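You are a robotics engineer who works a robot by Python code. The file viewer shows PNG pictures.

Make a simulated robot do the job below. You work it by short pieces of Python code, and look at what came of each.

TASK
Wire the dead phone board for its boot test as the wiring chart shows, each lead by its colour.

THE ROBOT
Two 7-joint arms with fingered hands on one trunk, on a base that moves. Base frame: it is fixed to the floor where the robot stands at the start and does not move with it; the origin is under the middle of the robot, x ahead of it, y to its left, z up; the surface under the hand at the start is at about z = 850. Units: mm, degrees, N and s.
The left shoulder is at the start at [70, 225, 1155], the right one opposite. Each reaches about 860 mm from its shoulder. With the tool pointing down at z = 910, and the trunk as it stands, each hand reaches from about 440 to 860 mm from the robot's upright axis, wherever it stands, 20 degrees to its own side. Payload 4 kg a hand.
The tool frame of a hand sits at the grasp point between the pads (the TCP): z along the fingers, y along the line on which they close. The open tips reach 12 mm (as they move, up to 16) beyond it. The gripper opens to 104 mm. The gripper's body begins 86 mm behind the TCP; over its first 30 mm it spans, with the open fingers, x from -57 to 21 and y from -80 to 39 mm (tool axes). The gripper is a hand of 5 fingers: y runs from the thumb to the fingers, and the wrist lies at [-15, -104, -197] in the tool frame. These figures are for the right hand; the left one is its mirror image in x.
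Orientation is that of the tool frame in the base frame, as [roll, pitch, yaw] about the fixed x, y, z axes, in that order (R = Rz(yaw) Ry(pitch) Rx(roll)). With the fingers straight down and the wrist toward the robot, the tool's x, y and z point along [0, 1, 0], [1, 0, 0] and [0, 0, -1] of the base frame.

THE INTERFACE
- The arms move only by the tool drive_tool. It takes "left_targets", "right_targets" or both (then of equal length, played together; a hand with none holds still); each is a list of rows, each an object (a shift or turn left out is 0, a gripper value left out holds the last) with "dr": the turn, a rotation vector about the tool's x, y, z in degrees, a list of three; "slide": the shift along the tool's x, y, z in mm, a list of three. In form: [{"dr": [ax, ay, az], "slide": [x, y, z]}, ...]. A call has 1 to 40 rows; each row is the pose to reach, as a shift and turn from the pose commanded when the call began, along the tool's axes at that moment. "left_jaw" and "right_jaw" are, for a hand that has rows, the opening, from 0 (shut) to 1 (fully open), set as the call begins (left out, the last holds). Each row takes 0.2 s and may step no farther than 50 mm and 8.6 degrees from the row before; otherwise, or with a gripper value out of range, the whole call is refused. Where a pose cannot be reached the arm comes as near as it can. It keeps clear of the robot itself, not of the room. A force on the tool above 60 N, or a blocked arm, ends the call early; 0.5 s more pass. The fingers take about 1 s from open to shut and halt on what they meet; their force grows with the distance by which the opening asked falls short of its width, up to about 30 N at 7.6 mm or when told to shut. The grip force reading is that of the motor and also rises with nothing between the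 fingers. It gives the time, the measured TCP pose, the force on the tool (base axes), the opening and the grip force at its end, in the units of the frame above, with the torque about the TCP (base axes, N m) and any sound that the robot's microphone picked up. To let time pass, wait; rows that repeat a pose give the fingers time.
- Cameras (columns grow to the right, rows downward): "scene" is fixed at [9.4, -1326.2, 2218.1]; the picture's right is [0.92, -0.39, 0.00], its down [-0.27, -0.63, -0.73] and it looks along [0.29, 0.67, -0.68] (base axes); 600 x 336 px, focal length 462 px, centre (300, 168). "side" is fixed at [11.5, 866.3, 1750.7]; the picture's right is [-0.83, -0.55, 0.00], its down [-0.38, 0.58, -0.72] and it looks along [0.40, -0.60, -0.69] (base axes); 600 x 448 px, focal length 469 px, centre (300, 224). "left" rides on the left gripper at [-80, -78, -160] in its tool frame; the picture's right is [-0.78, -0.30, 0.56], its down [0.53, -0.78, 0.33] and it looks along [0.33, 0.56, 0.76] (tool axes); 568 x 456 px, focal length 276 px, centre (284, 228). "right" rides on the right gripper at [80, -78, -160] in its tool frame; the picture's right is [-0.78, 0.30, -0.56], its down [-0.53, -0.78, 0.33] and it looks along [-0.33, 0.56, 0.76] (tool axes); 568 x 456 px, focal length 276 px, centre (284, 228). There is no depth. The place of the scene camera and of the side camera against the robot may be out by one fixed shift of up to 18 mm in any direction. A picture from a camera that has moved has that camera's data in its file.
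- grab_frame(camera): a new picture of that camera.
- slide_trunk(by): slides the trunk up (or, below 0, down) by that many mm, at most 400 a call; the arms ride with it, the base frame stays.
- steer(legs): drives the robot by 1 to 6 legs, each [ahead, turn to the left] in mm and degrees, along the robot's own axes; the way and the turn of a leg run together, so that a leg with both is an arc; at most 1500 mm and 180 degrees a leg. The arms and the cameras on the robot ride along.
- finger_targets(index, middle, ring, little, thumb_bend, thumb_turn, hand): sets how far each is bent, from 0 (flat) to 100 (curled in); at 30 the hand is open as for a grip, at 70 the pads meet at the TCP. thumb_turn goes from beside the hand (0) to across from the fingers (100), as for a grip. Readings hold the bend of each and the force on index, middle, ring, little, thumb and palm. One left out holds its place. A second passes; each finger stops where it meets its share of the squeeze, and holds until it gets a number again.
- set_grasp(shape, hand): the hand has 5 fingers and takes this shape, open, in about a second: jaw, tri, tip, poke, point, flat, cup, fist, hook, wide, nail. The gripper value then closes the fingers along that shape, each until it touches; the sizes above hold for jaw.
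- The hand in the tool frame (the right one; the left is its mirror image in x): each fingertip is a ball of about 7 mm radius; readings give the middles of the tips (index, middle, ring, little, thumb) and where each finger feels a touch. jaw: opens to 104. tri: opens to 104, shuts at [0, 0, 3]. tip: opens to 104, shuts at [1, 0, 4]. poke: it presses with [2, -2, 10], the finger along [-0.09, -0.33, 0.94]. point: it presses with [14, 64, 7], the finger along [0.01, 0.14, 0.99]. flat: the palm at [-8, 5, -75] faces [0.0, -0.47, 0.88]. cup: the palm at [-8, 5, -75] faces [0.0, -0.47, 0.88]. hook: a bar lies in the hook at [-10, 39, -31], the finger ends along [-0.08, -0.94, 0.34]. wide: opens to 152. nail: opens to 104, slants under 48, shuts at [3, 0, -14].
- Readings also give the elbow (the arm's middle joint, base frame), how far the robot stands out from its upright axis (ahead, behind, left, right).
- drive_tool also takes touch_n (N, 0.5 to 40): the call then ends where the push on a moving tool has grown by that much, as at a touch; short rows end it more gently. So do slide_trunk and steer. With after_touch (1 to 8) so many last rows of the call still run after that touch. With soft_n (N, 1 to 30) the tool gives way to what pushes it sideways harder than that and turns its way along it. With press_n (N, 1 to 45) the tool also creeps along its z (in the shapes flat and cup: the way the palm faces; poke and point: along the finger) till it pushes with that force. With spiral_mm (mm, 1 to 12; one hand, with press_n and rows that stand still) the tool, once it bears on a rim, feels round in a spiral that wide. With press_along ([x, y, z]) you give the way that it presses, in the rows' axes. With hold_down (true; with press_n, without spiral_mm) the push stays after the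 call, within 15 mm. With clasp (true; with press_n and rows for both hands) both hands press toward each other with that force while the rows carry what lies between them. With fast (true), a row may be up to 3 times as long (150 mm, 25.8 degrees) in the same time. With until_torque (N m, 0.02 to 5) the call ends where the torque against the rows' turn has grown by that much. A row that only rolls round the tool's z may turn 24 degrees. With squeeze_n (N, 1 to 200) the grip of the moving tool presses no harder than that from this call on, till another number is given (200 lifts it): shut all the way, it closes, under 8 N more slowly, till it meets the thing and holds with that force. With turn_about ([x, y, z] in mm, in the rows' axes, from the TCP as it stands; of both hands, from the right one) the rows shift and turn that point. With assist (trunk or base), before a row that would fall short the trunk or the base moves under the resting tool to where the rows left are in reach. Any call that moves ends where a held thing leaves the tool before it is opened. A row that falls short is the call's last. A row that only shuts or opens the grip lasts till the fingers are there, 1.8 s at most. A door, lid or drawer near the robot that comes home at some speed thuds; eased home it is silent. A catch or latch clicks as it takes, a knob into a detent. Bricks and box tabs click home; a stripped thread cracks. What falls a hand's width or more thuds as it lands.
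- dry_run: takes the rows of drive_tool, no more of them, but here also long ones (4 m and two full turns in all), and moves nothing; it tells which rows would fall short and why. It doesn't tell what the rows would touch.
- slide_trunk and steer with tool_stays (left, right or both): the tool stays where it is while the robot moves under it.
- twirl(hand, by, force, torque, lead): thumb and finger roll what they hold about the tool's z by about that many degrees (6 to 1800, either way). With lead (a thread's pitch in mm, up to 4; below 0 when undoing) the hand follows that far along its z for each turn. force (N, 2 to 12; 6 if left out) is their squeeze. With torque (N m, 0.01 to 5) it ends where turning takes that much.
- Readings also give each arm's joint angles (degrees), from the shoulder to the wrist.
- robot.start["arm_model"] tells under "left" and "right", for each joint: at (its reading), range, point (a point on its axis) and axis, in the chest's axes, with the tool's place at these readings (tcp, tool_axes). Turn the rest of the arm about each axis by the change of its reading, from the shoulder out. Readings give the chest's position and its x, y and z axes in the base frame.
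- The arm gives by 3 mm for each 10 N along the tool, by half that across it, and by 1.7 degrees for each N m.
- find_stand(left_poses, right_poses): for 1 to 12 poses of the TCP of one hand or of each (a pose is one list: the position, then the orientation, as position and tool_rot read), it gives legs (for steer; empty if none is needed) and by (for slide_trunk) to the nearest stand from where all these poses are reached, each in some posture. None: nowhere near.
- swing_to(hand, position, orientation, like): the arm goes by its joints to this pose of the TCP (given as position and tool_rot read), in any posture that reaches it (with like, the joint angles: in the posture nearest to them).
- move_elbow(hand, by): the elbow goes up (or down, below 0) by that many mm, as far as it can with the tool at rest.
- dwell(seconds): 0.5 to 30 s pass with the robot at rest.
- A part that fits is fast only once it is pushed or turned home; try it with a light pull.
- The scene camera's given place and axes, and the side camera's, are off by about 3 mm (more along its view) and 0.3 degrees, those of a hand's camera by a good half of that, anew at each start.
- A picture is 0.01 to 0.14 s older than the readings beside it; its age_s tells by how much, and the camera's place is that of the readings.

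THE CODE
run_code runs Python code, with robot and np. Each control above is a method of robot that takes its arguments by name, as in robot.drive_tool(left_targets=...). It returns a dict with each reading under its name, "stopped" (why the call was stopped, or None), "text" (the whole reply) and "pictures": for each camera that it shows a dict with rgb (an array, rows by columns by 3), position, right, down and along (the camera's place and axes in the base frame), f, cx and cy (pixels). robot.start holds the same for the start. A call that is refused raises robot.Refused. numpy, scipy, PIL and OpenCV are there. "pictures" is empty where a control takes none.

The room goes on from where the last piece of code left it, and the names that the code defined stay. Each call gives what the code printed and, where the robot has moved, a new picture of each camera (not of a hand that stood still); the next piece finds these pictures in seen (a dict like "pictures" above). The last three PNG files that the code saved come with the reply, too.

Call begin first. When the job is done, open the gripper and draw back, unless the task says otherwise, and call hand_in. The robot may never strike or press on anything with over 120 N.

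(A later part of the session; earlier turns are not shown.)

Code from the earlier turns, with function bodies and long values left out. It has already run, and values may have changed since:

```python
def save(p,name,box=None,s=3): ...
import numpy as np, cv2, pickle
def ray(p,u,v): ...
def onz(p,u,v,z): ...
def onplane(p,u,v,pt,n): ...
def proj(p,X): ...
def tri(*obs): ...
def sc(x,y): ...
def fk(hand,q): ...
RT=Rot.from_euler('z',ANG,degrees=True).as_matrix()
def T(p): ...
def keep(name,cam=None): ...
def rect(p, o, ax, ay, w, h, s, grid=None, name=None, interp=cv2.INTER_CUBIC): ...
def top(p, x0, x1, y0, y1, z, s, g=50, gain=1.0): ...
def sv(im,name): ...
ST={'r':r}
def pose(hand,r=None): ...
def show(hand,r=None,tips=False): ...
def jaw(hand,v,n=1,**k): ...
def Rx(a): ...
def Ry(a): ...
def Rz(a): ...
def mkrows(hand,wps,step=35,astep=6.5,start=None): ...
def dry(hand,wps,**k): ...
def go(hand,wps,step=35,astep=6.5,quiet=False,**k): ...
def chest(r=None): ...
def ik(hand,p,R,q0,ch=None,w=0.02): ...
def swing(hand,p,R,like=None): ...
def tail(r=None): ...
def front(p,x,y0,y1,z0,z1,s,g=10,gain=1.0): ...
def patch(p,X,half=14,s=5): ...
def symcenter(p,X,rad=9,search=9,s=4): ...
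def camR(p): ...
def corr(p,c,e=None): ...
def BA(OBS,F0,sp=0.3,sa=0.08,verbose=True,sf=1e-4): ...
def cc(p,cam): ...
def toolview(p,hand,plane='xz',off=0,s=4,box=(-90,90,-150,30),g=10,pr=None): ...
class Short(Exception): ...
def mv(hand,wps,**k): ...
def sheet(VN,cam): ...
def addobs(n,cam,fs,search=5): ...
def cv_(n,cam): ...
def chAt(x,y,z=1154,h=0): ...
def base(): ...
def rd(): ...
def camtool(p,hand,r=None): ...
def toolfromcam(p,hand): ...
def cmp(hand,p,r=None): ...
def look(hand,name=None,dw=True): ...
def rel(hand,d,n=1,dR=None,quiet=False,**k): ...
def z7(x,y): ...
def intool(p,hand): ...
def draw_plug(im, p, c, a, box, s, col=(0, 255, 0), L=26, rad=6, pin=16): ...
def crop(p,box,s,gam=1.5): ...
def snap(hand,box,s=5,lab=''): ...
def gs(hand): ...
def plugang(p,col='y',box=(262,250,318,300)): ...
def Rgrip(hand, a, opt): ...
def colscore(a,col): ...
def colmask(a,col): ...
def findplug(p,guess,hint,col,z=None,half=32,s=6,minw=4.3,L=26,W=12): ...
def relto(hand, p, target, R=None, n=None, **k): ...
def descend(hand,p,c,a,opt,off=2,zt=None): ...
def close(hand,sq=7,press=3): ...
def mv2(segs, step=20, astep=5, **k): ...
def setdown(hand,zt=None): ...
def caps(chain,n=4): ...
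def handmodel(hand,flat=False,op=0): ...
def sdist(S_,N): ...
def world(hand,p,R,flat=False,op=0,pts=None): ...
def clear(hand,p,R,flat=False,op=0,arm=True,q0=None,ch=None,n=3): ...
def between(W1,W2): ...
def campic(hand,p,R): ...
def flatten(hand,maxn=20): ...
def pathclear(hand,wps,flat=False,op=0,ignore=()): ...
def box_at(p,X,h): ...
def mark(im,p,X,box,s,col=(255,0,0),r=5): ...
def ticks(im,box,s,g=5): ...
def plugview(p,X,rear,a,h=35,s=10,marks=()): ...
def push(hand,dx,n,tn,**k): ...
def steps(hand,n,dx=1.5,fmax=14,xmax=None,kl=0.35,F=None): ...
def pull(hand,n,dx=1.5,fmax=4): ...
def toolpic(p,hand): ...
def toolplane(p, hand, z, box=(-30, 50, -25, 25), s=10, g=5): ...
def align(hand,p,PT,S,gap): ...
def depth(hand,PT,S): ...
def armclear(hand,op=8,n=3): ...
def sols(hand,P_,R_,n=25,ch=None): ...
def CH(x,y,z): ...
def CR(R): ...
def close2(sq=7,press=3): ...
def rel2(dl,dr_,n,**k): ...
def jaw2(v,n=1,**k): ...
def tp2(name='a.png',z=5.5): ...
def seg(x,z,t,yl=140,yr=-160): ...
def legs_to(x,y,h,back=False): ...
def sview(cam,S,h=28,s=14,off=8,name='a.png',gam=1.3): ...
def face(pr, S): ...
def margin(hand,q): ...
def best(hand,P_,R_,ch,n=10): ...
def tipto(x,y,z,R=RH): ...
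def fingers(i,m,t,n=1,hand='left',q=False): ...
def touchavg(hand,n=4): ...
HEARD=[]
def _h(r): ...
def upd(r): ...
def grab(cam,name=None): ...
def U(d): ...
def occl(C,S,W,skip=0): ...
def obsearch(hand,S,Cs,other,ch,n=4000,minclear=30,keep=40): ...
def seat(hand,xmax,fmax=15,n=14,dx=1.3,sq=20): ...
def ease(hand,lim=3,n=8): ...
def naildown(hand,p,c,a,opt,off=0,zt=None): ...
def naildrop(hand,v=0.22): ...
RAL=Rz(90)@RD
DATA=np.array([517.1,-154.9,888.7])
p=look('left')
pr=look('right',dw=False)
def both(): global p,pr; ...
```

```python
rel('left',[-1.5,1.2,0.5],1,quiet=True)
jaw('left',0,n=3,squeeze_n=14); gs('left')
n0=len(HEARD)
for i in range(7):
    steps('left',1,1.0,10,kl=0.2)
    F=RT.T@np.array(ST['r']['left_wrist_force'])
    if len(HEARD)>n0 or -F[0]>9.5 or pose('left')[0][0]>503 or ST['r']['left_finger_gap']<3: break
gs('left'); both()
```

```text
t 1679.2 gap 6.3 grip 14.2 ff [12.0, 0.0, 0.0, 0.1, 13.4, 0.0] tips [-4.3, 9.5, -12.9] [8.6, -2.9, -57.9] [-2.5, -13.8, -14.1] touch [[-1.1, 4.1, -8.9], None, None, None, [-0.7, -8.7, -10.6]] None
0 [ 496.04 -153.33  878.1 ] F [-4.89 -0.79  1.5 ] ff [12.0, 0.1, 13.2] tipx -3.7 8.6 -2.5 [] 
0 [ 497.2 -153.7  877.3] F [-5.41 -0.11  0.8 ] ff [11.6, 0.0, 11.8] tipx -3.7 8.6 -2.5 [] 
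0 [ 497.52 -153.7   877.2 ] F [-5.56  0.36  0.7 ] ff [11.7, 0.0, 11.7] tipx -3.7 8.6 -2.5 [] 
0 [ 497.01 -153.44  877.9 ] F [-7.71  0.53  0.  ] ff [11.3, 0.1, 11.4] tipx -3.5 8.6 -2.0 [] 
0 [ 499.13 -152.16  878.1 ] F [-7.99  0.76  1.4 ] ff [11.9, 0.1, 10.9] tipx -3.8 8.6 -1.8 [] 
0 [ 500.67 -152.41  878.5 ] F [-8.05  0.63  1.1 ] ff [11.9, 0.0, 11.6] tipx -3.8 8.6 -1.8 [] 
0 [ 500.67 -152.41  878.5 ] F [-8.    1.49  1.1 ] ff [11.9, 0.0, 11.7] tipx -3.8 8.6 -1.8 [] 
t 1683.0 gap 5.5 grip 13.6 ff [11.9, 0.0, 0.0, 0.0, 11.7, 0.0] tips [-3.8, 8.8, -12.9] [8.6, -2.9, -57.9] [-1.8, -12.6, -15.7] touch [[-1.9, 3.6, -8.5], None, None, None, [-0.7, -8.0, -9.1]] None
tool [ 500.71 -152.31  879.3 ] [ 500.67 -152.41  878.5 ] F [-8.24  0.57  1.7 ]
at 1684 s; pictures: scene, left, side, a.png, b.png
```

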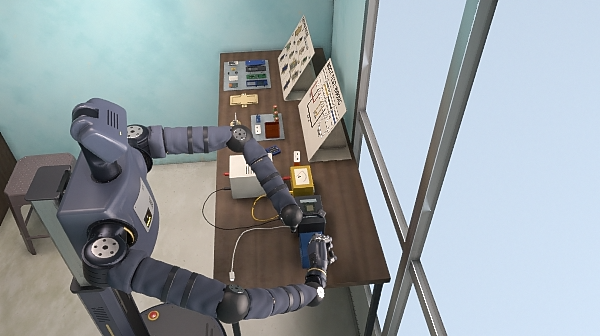

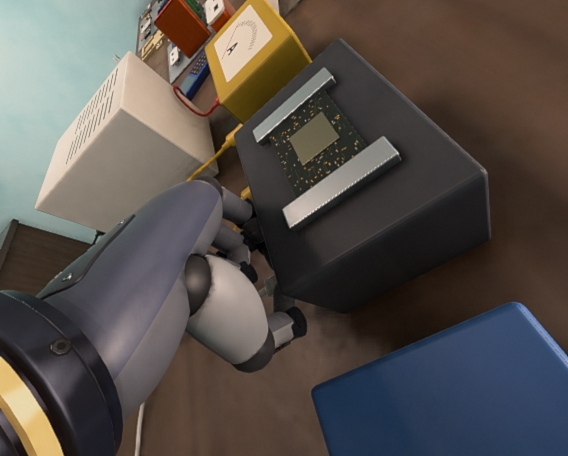

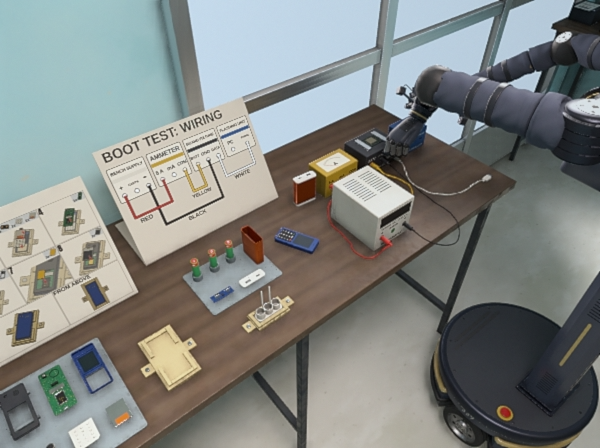

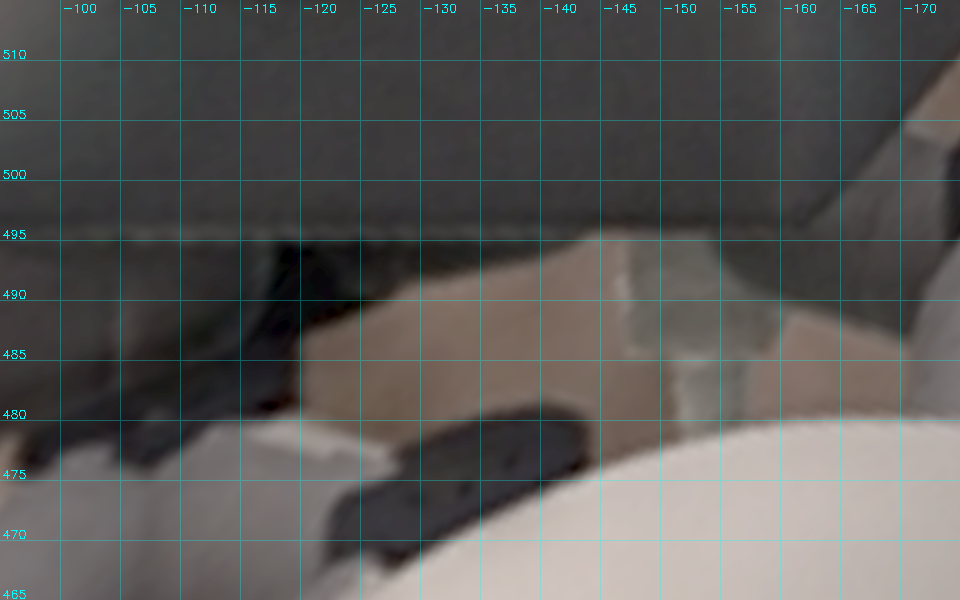

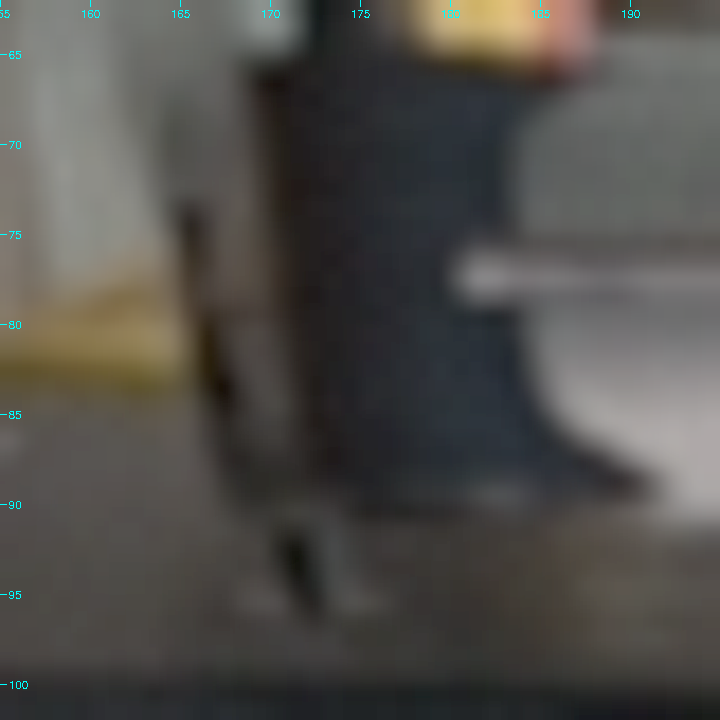

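```python
ease('left',1.2)
jaw('left',0,n=3,squeeze_n=4); gs('left')
def both2():
    global p,pr
    p=look('left'); P_,R_=p['tool']; print('tool',P_,pose('left')[0],'F',RT.T@np.array(ST['r']['left_wrist_force']))
    sv(top(p,465,515,-175,-125,889.0,12,5,1.6),'a.png')
    pr=look('right',dw=False); bD=(150,42,200,102); im=crop(pr,bD,14,1.7); ticks(im,bD,14); sv(im,'b.png')
both2()
```

```text
eased [-0.44 -1.29  1.3 ]
t 1686.0 gap 6.2 grip 4.3 ff [4.4, 0.1, 0.0, 0.0, 4.1, 0.0] tips [-4.0, 8.6, -14.5] [8.6, -2.9, -57.9] [-3.7, -14.5, -14.5] touch [[-3.7, 4.2, -10.6], None, None, None, [-3.4, -9.7, -10.4]] None
tool [ 499.52 -152.93  878.55] [ 499.82 -152.36  878.9 ] F [-0.3   0.95  0.1 ]
at 1686 s; pictures: scene, side, a.png, b.png
```

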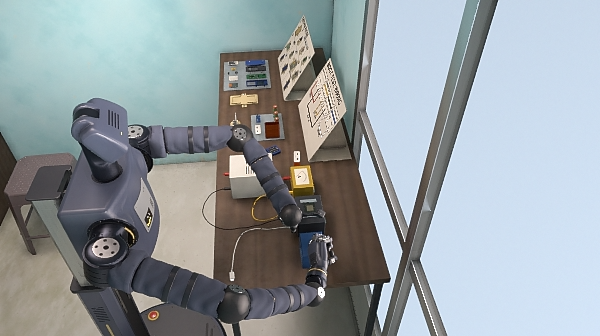

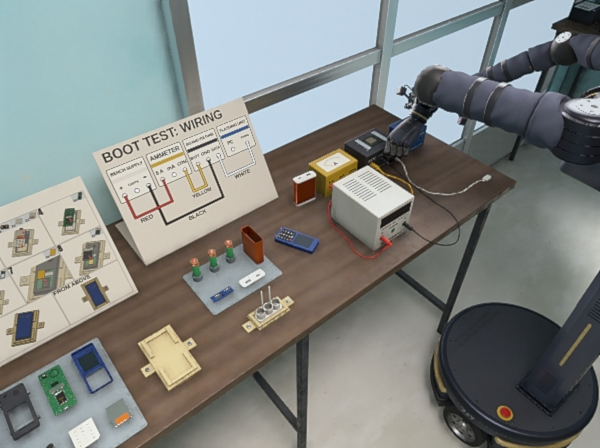

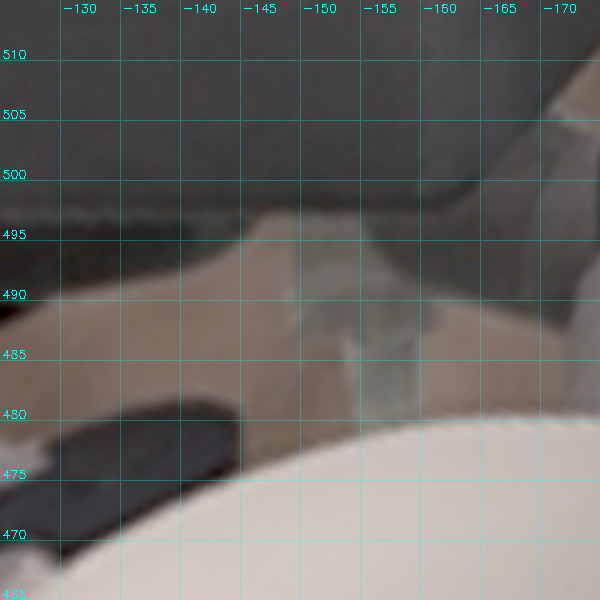

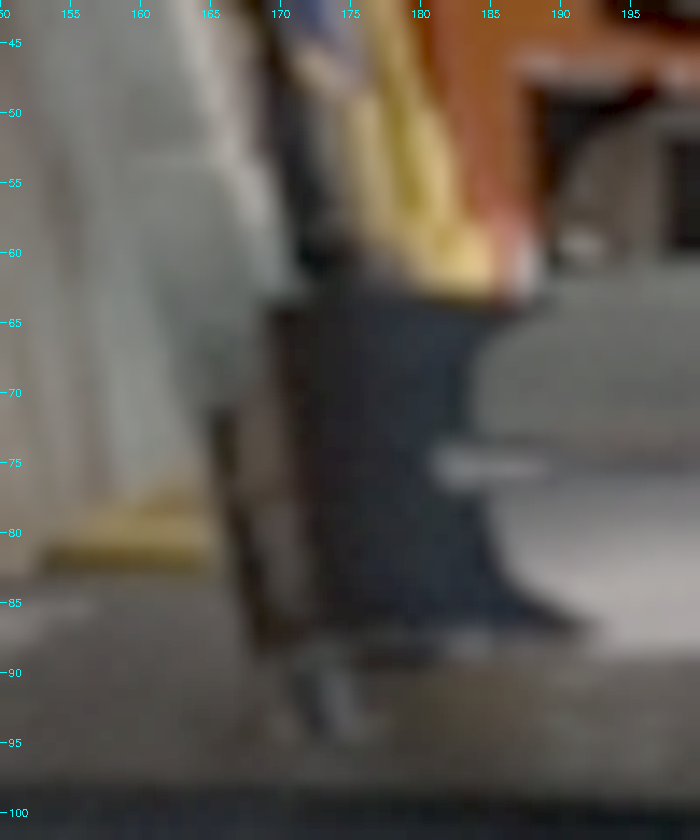

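```python
rel('left',[1.5,0,1.5],1,quiet=True); show('left')
jaw('left',0.17,n=3); gs('left')
both2()
```

```text
left t 1687.2 pos [ 499.32 -153.46  879.9 ] x [-1.0, -0.003, 0.003] z [-0.004, 0.035, -0.999] F [-1.4  -0.54  1.  ] gap 6.7 grip 3.7 stop None
   q [87.1, 9.0, -121.3, 69.9, -99.3, 94.3, -25.5] elbow [ 337.38  -42.08 1228.  ]
t 1688.7 gap 18.1 grip 0.1 ff [0.0, 0.0, 0.0, 0.0, 0.0, 0.0] tips [-3.7, 16.1, -14.2] [8.5, -3.7, -48.0] [-3.2, -17.4, -15.8] touch None None
tool [ 500.5  -151.93  880.08] [ 500.56 -151.71  880.  ] F [0.39 0.75 0.  ]
at 1689 s; pictures: scene, left, side, a.png, b.png
```

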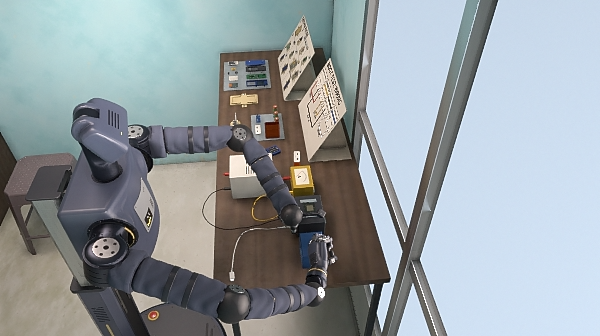

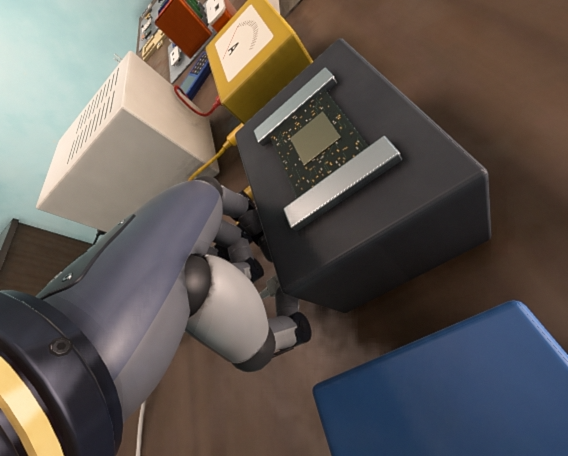

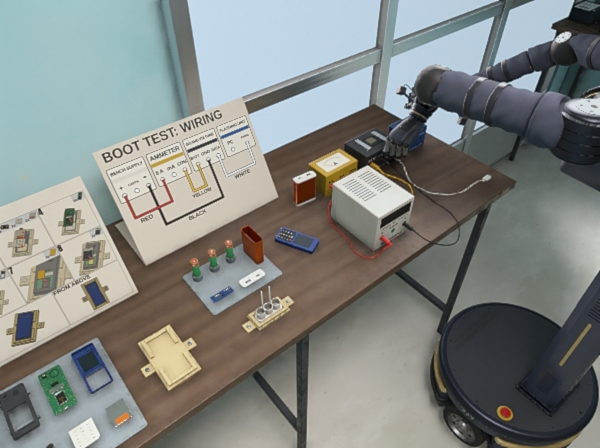

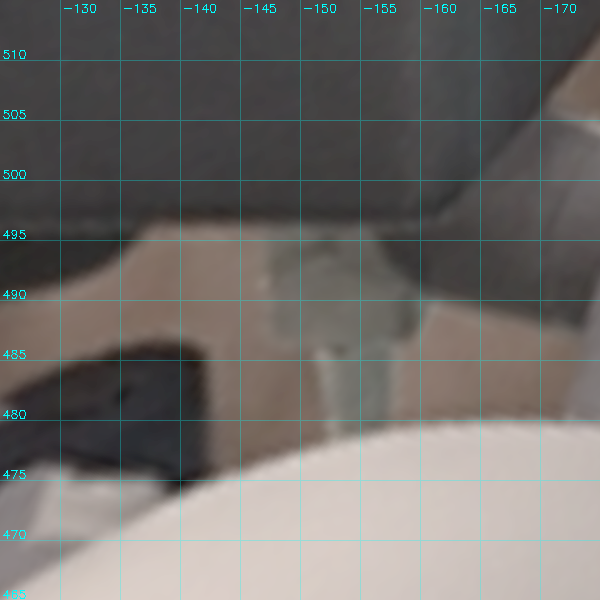

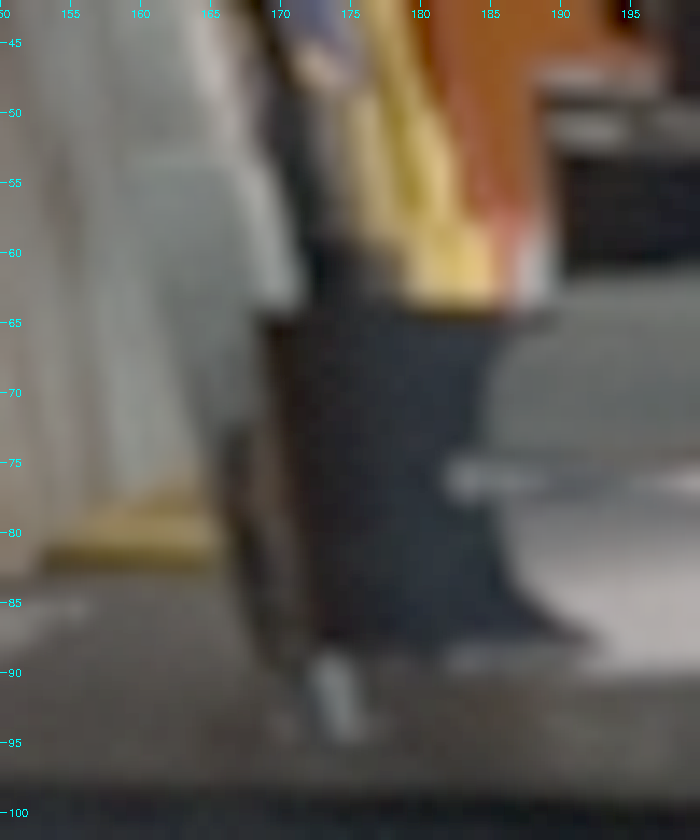

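```python
rel('left',[-2,-2.0,4],2,quiet=True); rel('left',[-3,0,20],3,quiet=True); rel('left',[-12,0,70],3,quiet=True)
upd(robot.set_grasp(shape='tri',hand='left')); jaw('left',0.21,n=6); gs('left')
RT6=Ry(-6)@RAL
p=look('left'); relto('left',p,[488,-154,925],RT6,n=4)
p=look('left'); print(p['tool'][0])
sv(top(p,465,520,-185,-95,887.0,11,5,1.6),'a.png')
pr=look('right',dw=False); bD=(150,32,200,102); im=crop(pr,bD,12,1.7); ticks(im,bD,12); sv(im,'b.png')
```

```text
t 1695.5 gap 23.1 grip 0.1 ff [0.1, 0.0, 0.0, 0.0, 0.0, 0.1] tips [-8.6, 17.5, 4.7] [9.0, 17.2, 3.7] [0.1, -19.1, 3.7] touch None None
[ 486.57 -153.62  925.03]
at 1698 s; pictures: scene, left, side, a.png, b.png
```

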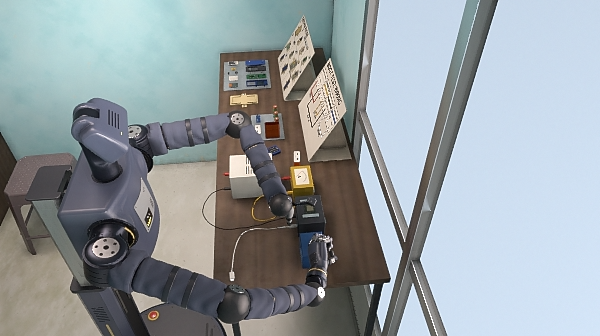

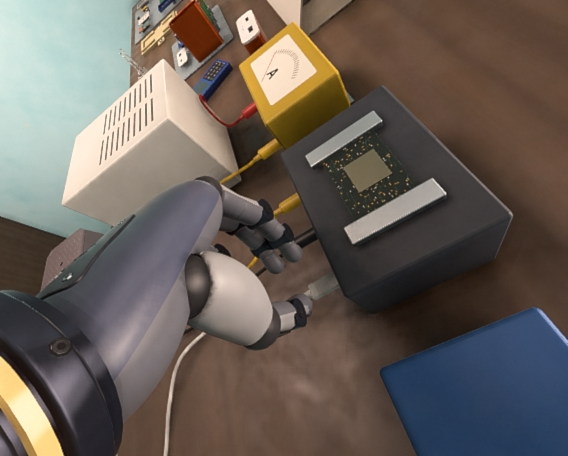

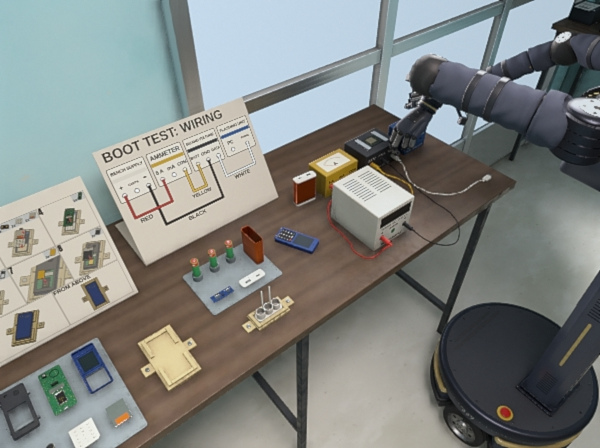

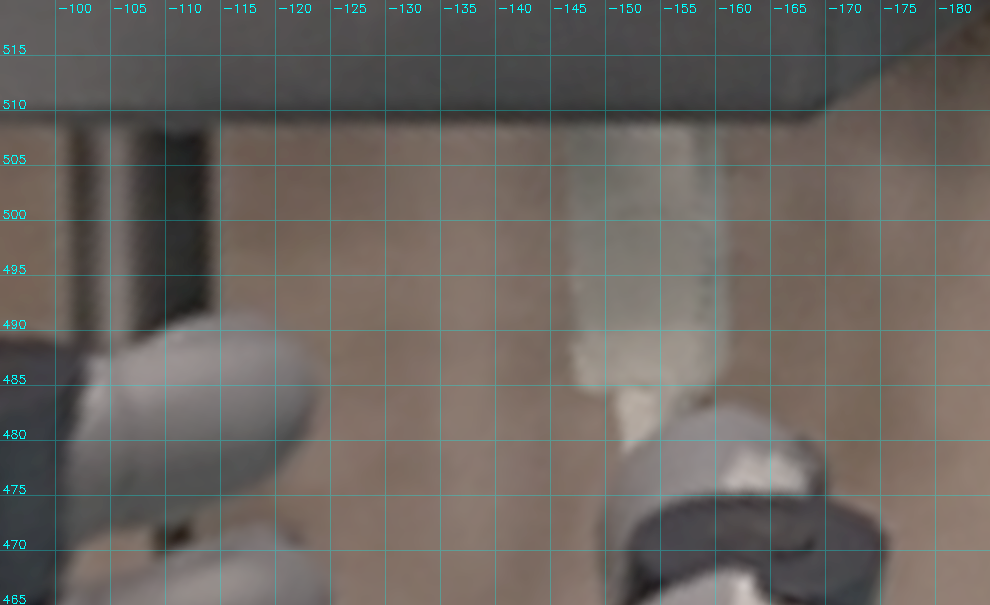

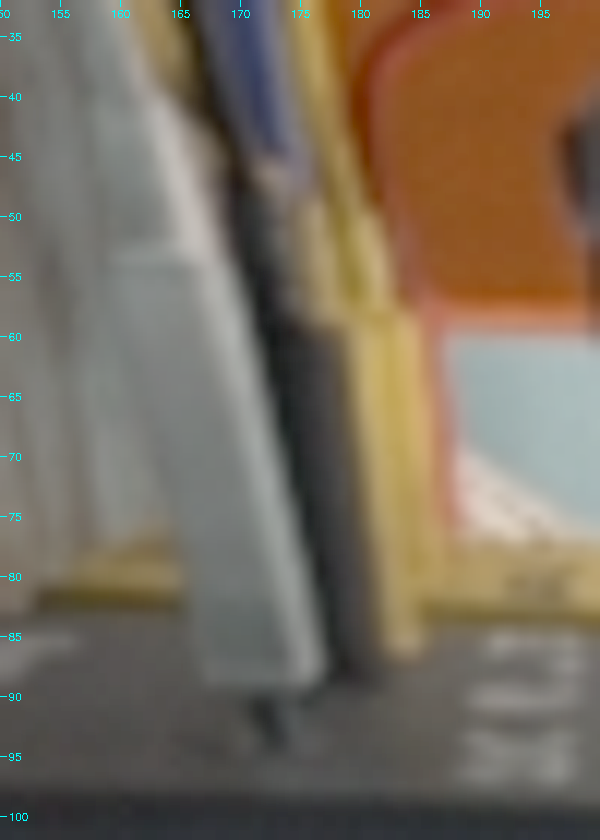

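```python
G=np.array([497.3,-154.7,886.7]); tg=G-RT6@np.array([0,-0.9,3.6])
relto('left',p,tg+[-1,0,14],RT6,n=3)
p=look('left'); print(p['tool'][0])
r=relto('left',p,tg,RT6,n=7,touch_n=1.5); print(r['stopped']); gs('left')
p=look('left'); P_,R_=p['tool']; v=R_.T@(G-P_); print(P_,'plug in tool',v)
sv(toolplane(p,'left',v[2]-3.2,(-25,30,-25,25),12),'a.png')
pr=look('right',dw=False); im=crop(pr,bD,12,1.7); ticks(im,bD,12); sv(im,'b.png')
```

```text
[ 497.37 -154.34  904.1 ]
None
t 1701.2 gap 23.2 grip 0.0 ff [0.0, 0.0, 0.0, 0.0, 0.0, 0.0] tips [-8.6, 17.5, 4.7] [9.0, 17.2, 3.7] [0.1, -19.1, 3.7] touch None None
[ 495.89 -154.03  890.51] plug in tool [-1.01 -0.67  3.94]
at 1702 s; pictures: scene, left, side, a.png, b.png
```

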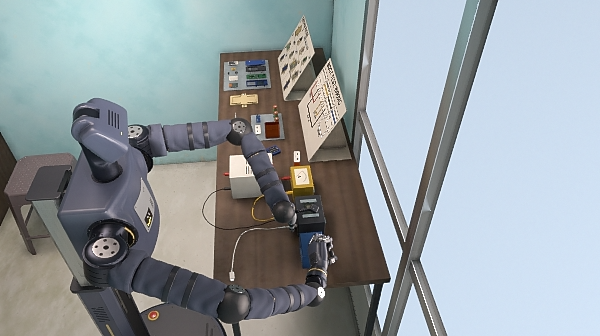

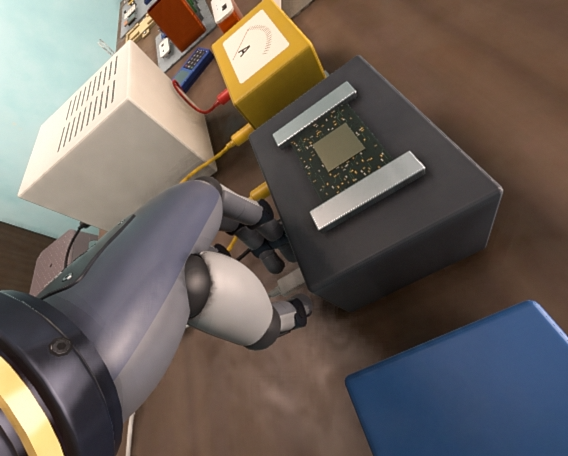

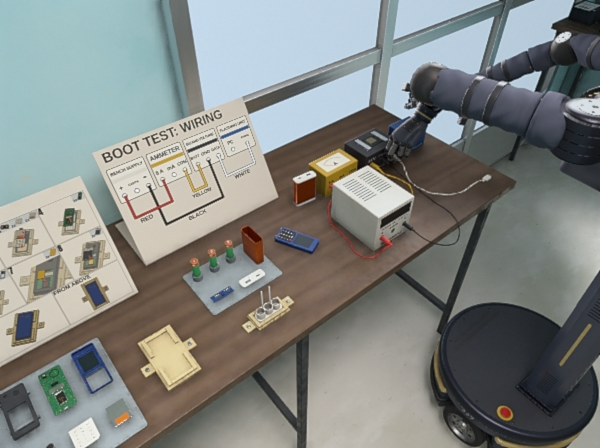

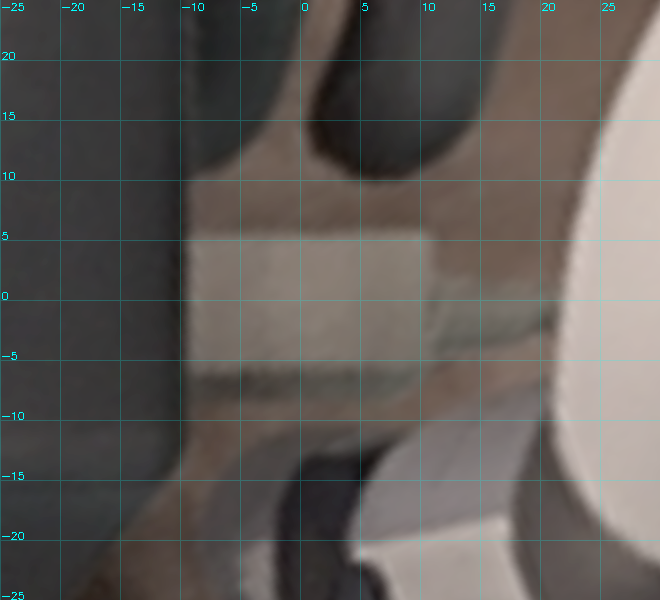

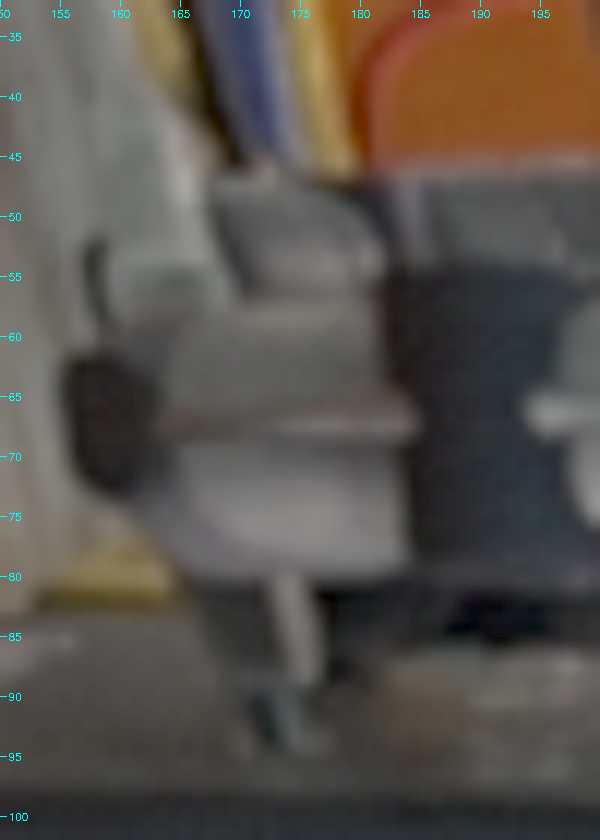

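```python
rel('left',[0.8,0.3,0],1,quiet=True)
jaw('left',0,n=8,squeeze_n=5); gs('left'); show('left')
P_,R_=pose('left'); tip=R_.T@(DATA+[1,0,0]-P_); print(tip)
dr=R_.T@np.array([0,5.0,0])
r=upd(robot.drive_tool(left_targets=[{'dr':(dr*k/3).tolist()} for k in (1,2,3)],turn_about=tip.tolist())); show('left')
jaw('left',0,n=4,squeeze_n=20); gs('left'); show('left')
pr=look('right',dw=False); im=crop(pr,bD,12,1.7); ticks(im,bD,12); sv(im,'b.png')
p=look('left',dw=False); sv(toolplane(p,'left',0.5,(-25,30,-25,25),12),'a.png')
```

```text
t 1704.7 gap 9.7 grip 4.9 ff [1.7, 1.7, 0.1, 0.0, 3.8, 0.1] tips [-8.4, 9.7, 3.8] [8.9, 11.0, 3.6] [0.2, -13.5, 3.5] touch [[-8.2, 5.5, 4.0], [8.6, 4.7, 4.3], None, None, [-0.6, -7.3, 2.8]] None
left t 1704.7 pos [ 496.46 -152.67  890.6 ] x [-0.995, 0.003, -0.103] z [0.103, -0.0, -0.995] F [ 1.57 -0.66  0.2 ] gap 9.7 grip 4.9 stop None
   q [89.2, 12.6, -120.9, 78.9, -103.3, 92.2, -17.6] elbow [ 332.08  -20.37 1238.6 ]
[-21.34  -2.15   4.12]
left t 1705.6 pos [ 496.56 -152.64  891.4 ] x [-1.0, 0.002, -0.017] z [0.017, -0.0, -1.0] F [-0.87 -0.58  0.4 ] gap 9.3 grip 4.5 stop None
   q [88.6, 11.6, -119.9, 74.4, -99.9, 93.8, -23.7] elbow [ 334.12  -28.95 1239.6 ]
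t 1706.5 gap 7.8 grip 20.3 ff [8.9, 8.8, 0.0, 0.0, 17.8, 0.1] tips [-10.6, 9.5, 4.2] [8.8, 10.5, 2.4] [0.5, -12.4, 3.1] touch [[-8.7, 4.8, 2.5], [9.2, 5.8, 2.6], None, None, [-0.1, -7.6, 3.2]] None
left t 1706.5 pos [ 496.31 -152.51  891.6 ] x [-1.0, 0.002, -0.017] z [0.017, -0.0, -1.0] F [-1.02 -0.42  0.7 ] gap 7.8 grip 20.3 stop None
   q [88.7, 11.6, -119.9, 74.6, -99.9, 93.8, -23.6] elbow [ 334.12  -28.95 1239.6 ]
at 1707 s; pictures: scene, left, side, b.png, a.png
```

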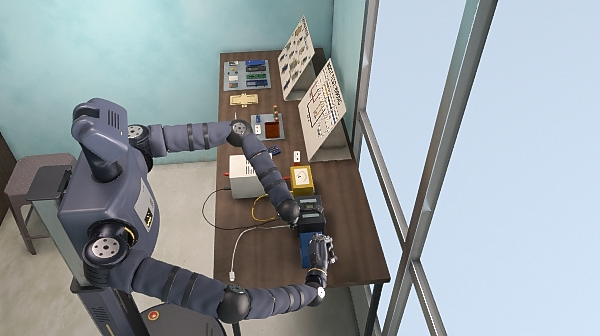

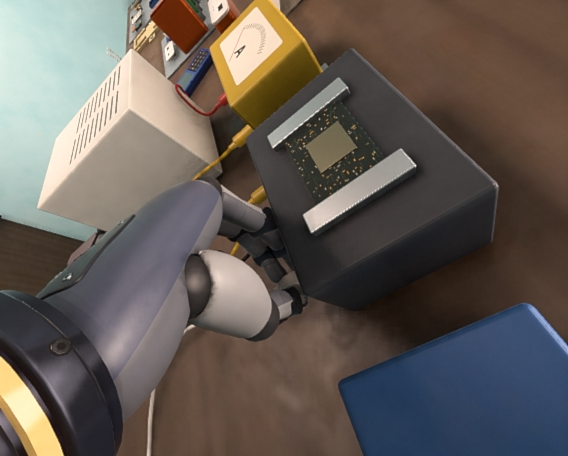

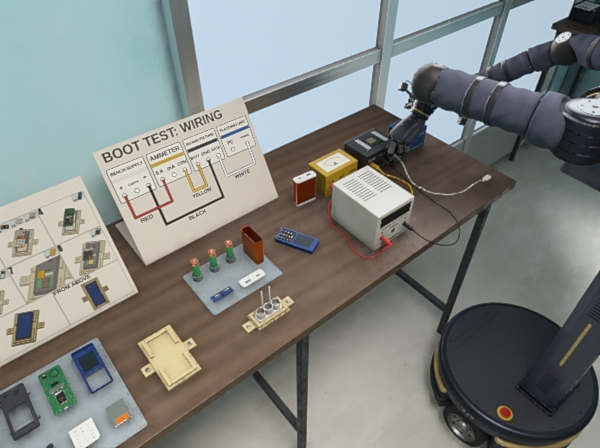

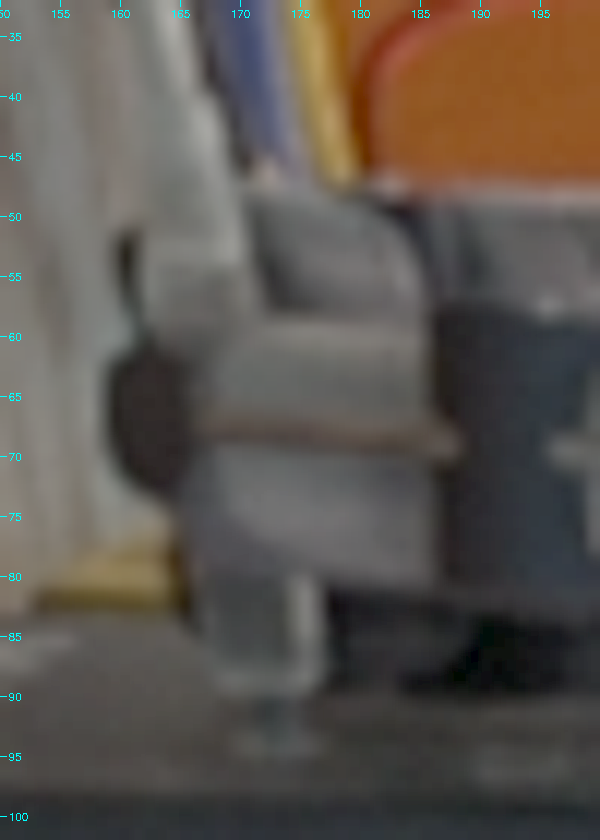

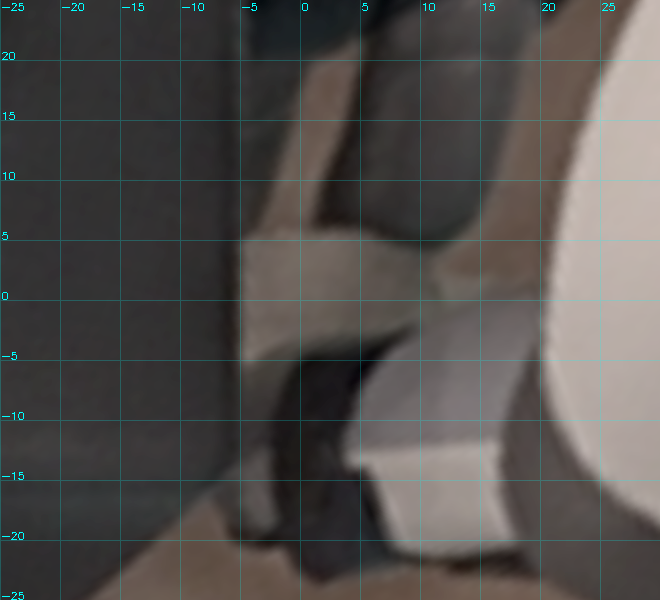

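```python
rel('left',[0,0,0.6],1,quiet=True)
n0=len(HEARD)
for i in range(14):
    steps('left',1,1.1,16,kl=0.15)
    F=RT.T@np.array(ST['r']['left_wrist_force'])
    if len(HEARD)>n0 or -F[0]>15.5 or pose('left')[0][0]>503 or ST['r']['left_finger_gap']<3: break
gs('left')
pr=look('right',dw=False); im=crop(pr,bD,12,1.7); ticks(im,bD,12); sv(im,'b.png')
```

```text
0 [ 496.94 -154.2   892.  ] F [-2.33  0.74 -0.3 ] ff [9.2, 9.3, 17.9] tipx -10.6 8.8 0.5 [] 
0 [ 497.73 -152.38  891.9 ] F [-5.19  1.21  0.2 ] ff [9.7, 9.3, 17.9] tipx -10.6 8.8 0.4 [] 
0 [ 498.02 -152.29  892.2 ] F [-6.35  1.9  -1.  ] ff [10.2, 9.6, 17.9] tipx -10.6 8.8 0.4 [] 
0 [ 498.31 -153.56  892.3 ] F [-6.95  0.45  0.2 ] ff [10.0, 9.5, 18.4] tipx -10.6 8.8 0.4 [] 
0 [ 498.46 -153.72  892.6 ] F [-8.71  1.06  0.6 ] ff [10.4, 9.4, 18.2] tipx -7.8 8.8 0.4 [] 
0 [ 498.82 -153.51  892.4 ] F [-11.06   0.54   0.  ] ff [11.2, 9.0, 18.4] tipx -7.8 8.8 0.4 [] 
0 [ 498.88 -153.7   892.7 ] F [-10.4    0.43   0.1 ] ff [11.3, 9.0, 18.0] tipx -7.8 8.8 0.4 [] 
0 [ 498.1  -152.89  892.1 ] F [-12.04   0.65   0.5 ] ff [12.0, 9.2, 18.4] tipx -7.8 8.8 0.4 [] 
0 [ 498.48 -152.78  892.3 ] F [-14.32   0.25  -0.3 ] ff [13.8, 9.3, 18.3] tipx -7.8 8.8 0.4 [] 
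0 [ 500.35 -152.72  892.3 ] F [-16.97   0.68   0.2 ] ff [15.3, 9.1, 18.6] tipx -7.8 8.8 0.4 [] 
t 1711.4 gap 7.3 grip 20.2 ff [15.3, 9.1, 0.0, 0.1, 18.6, 0.1] tips [-7.8, 9.4, 3.4] [8.8, 10.5, 2.4] [0.4, -10.9, 2.9] touch [[-8.2, 4.2, 4.5], [10.6, 6.1, 2.9], None, None, [0.6, -7.2, 3.0]] None
at 1711 s; pictures: scene, left, side, b.png
```

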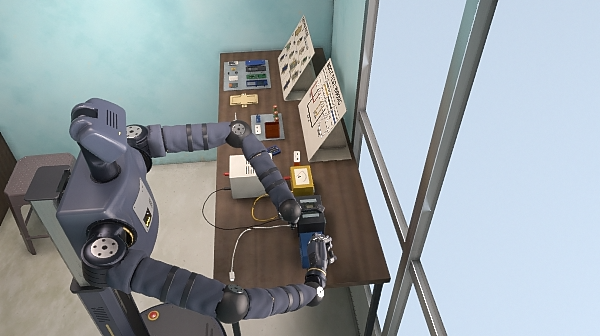

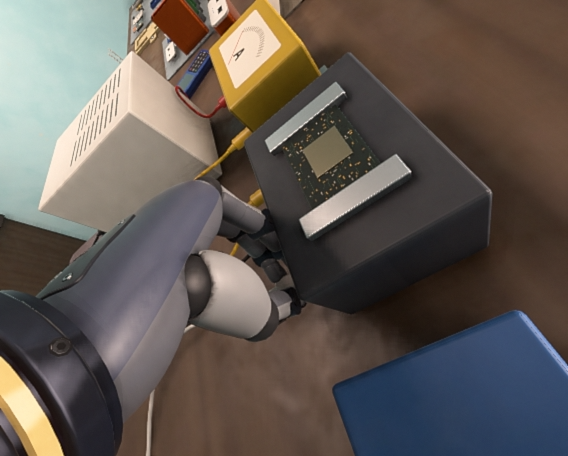

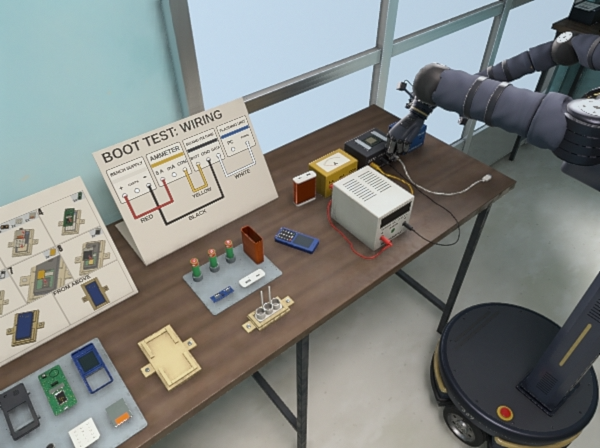

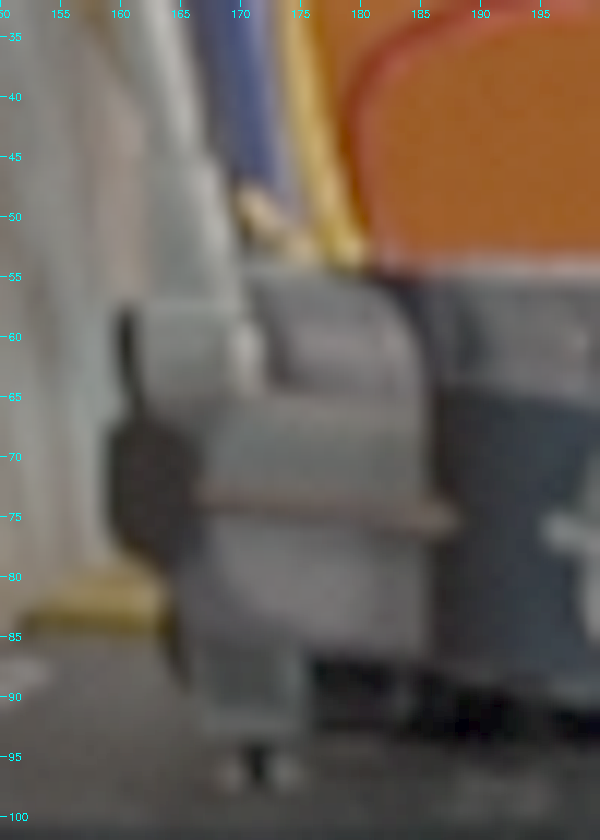

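```python
n0=len(HEARD)
for i in range(6):
    steps('left',1,0.9,22,kl=0.15)
    F=RT.T@np.array(ST['r']['left_wrist_force'])
    if len(HEARD)>n0 or -F[0]>21.5 or pose('left')[0][0]>504 or ST['r']['left_finger_gap']<3: break
gs('left'); print(ST['r']['left_moment'])
pr=look('right',dw=False); im=crop(pr,bD,12,1.7); ticks(im,bD,12); sv(im,'b.png')
```

```text
0 [ 500.7 -152.5  892.4] F [-16.72  -0.81  -0.5 ] ff [19.8, 9.4, 19.6] tipx -8.5 7.7 0.1 [] 
0 [ 501.69 -152.3   893.  ] F [-18.22  -0.33   1.  ] ff [22.2, 9.5, 18.4] tipx -8.2 10.4 2.7 [] 
0 [ 501.91 -152.34  893.  ] F [-19.1    0.44   2.  ] ff [22.7, 9.4, 18.4] tipx -6.8 10.4 2.7 [] 
0 [ 501.97 -152.21  893.2 ] F [-19.74  -0.18  -0.5 ] ff [23.7, 9.5, 18.4] tipx -6.8 10.4 2.7 [] 
0 [ 502.22 -152.34  893.  ] F [-22.71  -0.06   2.2 ] ff [25.1, 9.5, 18.6] tipx -6.8 10.4 2.7 [] 
t 1714.0 gap 6.7 grip 20.0 ff [25.1, 9.5, 0.0, 0.1, 18.6, 0.0] tips [-6.8, 9.3, 3.8] [10.4, 10.3, 3.3] [2.7, -12.0, 1.7] touch [[-15.5, 26.8, -32.6], [9.8, 5.6, 3.5], None, None, [2.3, -6.9, 2.8]] None
[-0.05, -0.43, 0.35]
at 1714 s; pictures: scene, side, b.png
```

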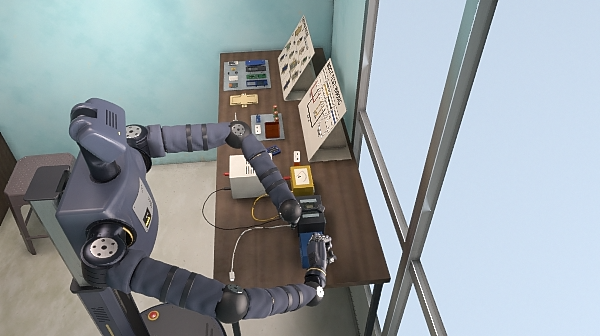

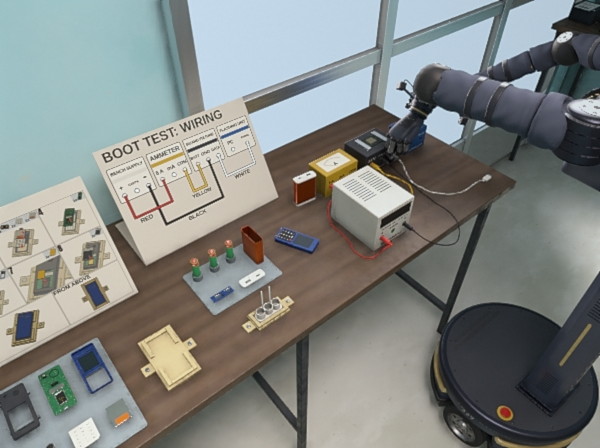

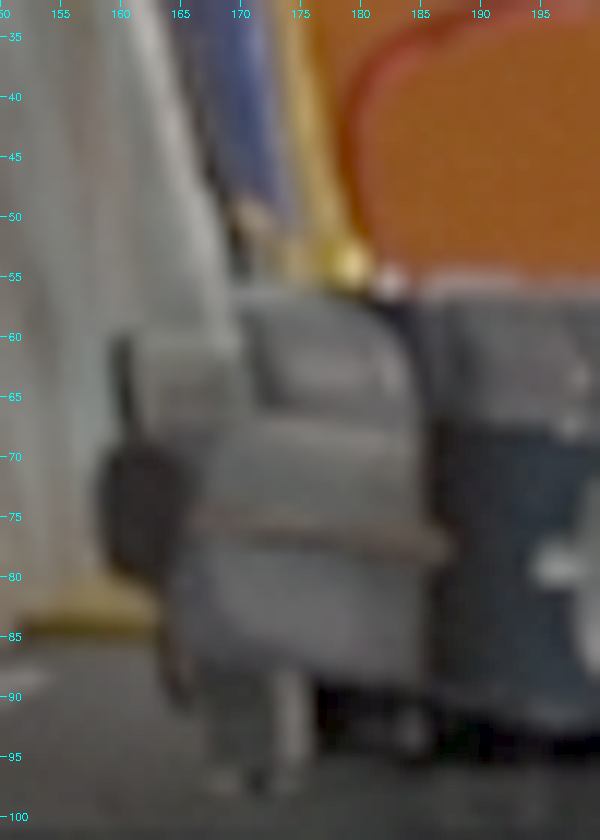

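```python
ease('left',2,n=10); gs('left')
jaw('left',0.2,n=3); gs('left')
RT8=Ry(-9)@RAL
p=look('left'); print(p['tool'][0])
G=np.array([498.8,-154.5,888.6]); tg=G-RT8@np.array([0,-0.7,3.5])
relto('left',p,tg,RT8,n=4)
p=look('left'); P_,R_=p['tool']; v=R_.T@(G-P_); print(P_,'plug in tool',v); gs('left')
sv(toolplane(p,'left',v[2]-4.5,(-25,30,-25,25),12),'a.png')
pr=look('right',dw=False); im=crop(pr,bD,12,1.7); ticks(im,bD,12); sv(im,'b.png')
```

```text
eased [-0.82 -0.05 -1.5 ]
t 1716.5 gap 6.7 grip 19.6 ff [13.0, 8.6, 0.0, 0.0, 18.2, 0.0] tips [-8.2, 8.7, 3.5] [10.4, 10.3, 3.3] [0.6, -12.6, 2.4] touch [[-7.9, 4.8, 3.6], [9.9, 4.9, 3.9], None, None, [1.3, -7.4, 3.7]] None
t 1718.4 gap 21.6 grip 0.0 ff [2.3, 0.0, 0.1, 0.0, 0.0, 0.0] tips [-9.2, 19.4, 4.2] [9.3, 17.5, 4.5] [-0.3, -19.6, 3.1] touch [[-17.7, 35.6, -32.4], None, None, None, None] None
[ 499.1  -153.58  893.68]
[ 499.34 -153.32  891.37] plug in tool [ 0.95 -1.19  2.65]
t 1720.7 gap 21.1 grip 0.1 ff [0.1, 0.7, 0.1, 0.0, 0.0, 0.0] tips [-8.9, 18.1, 4.7] [9.0, 17.0, 3.2] [-0.3, -19.6, 3.1] touch [None, [9.6, 37.6, -1.4], None, None, None] None
at 1721 s; pictures: scene, left, side, a.png, b.png
```

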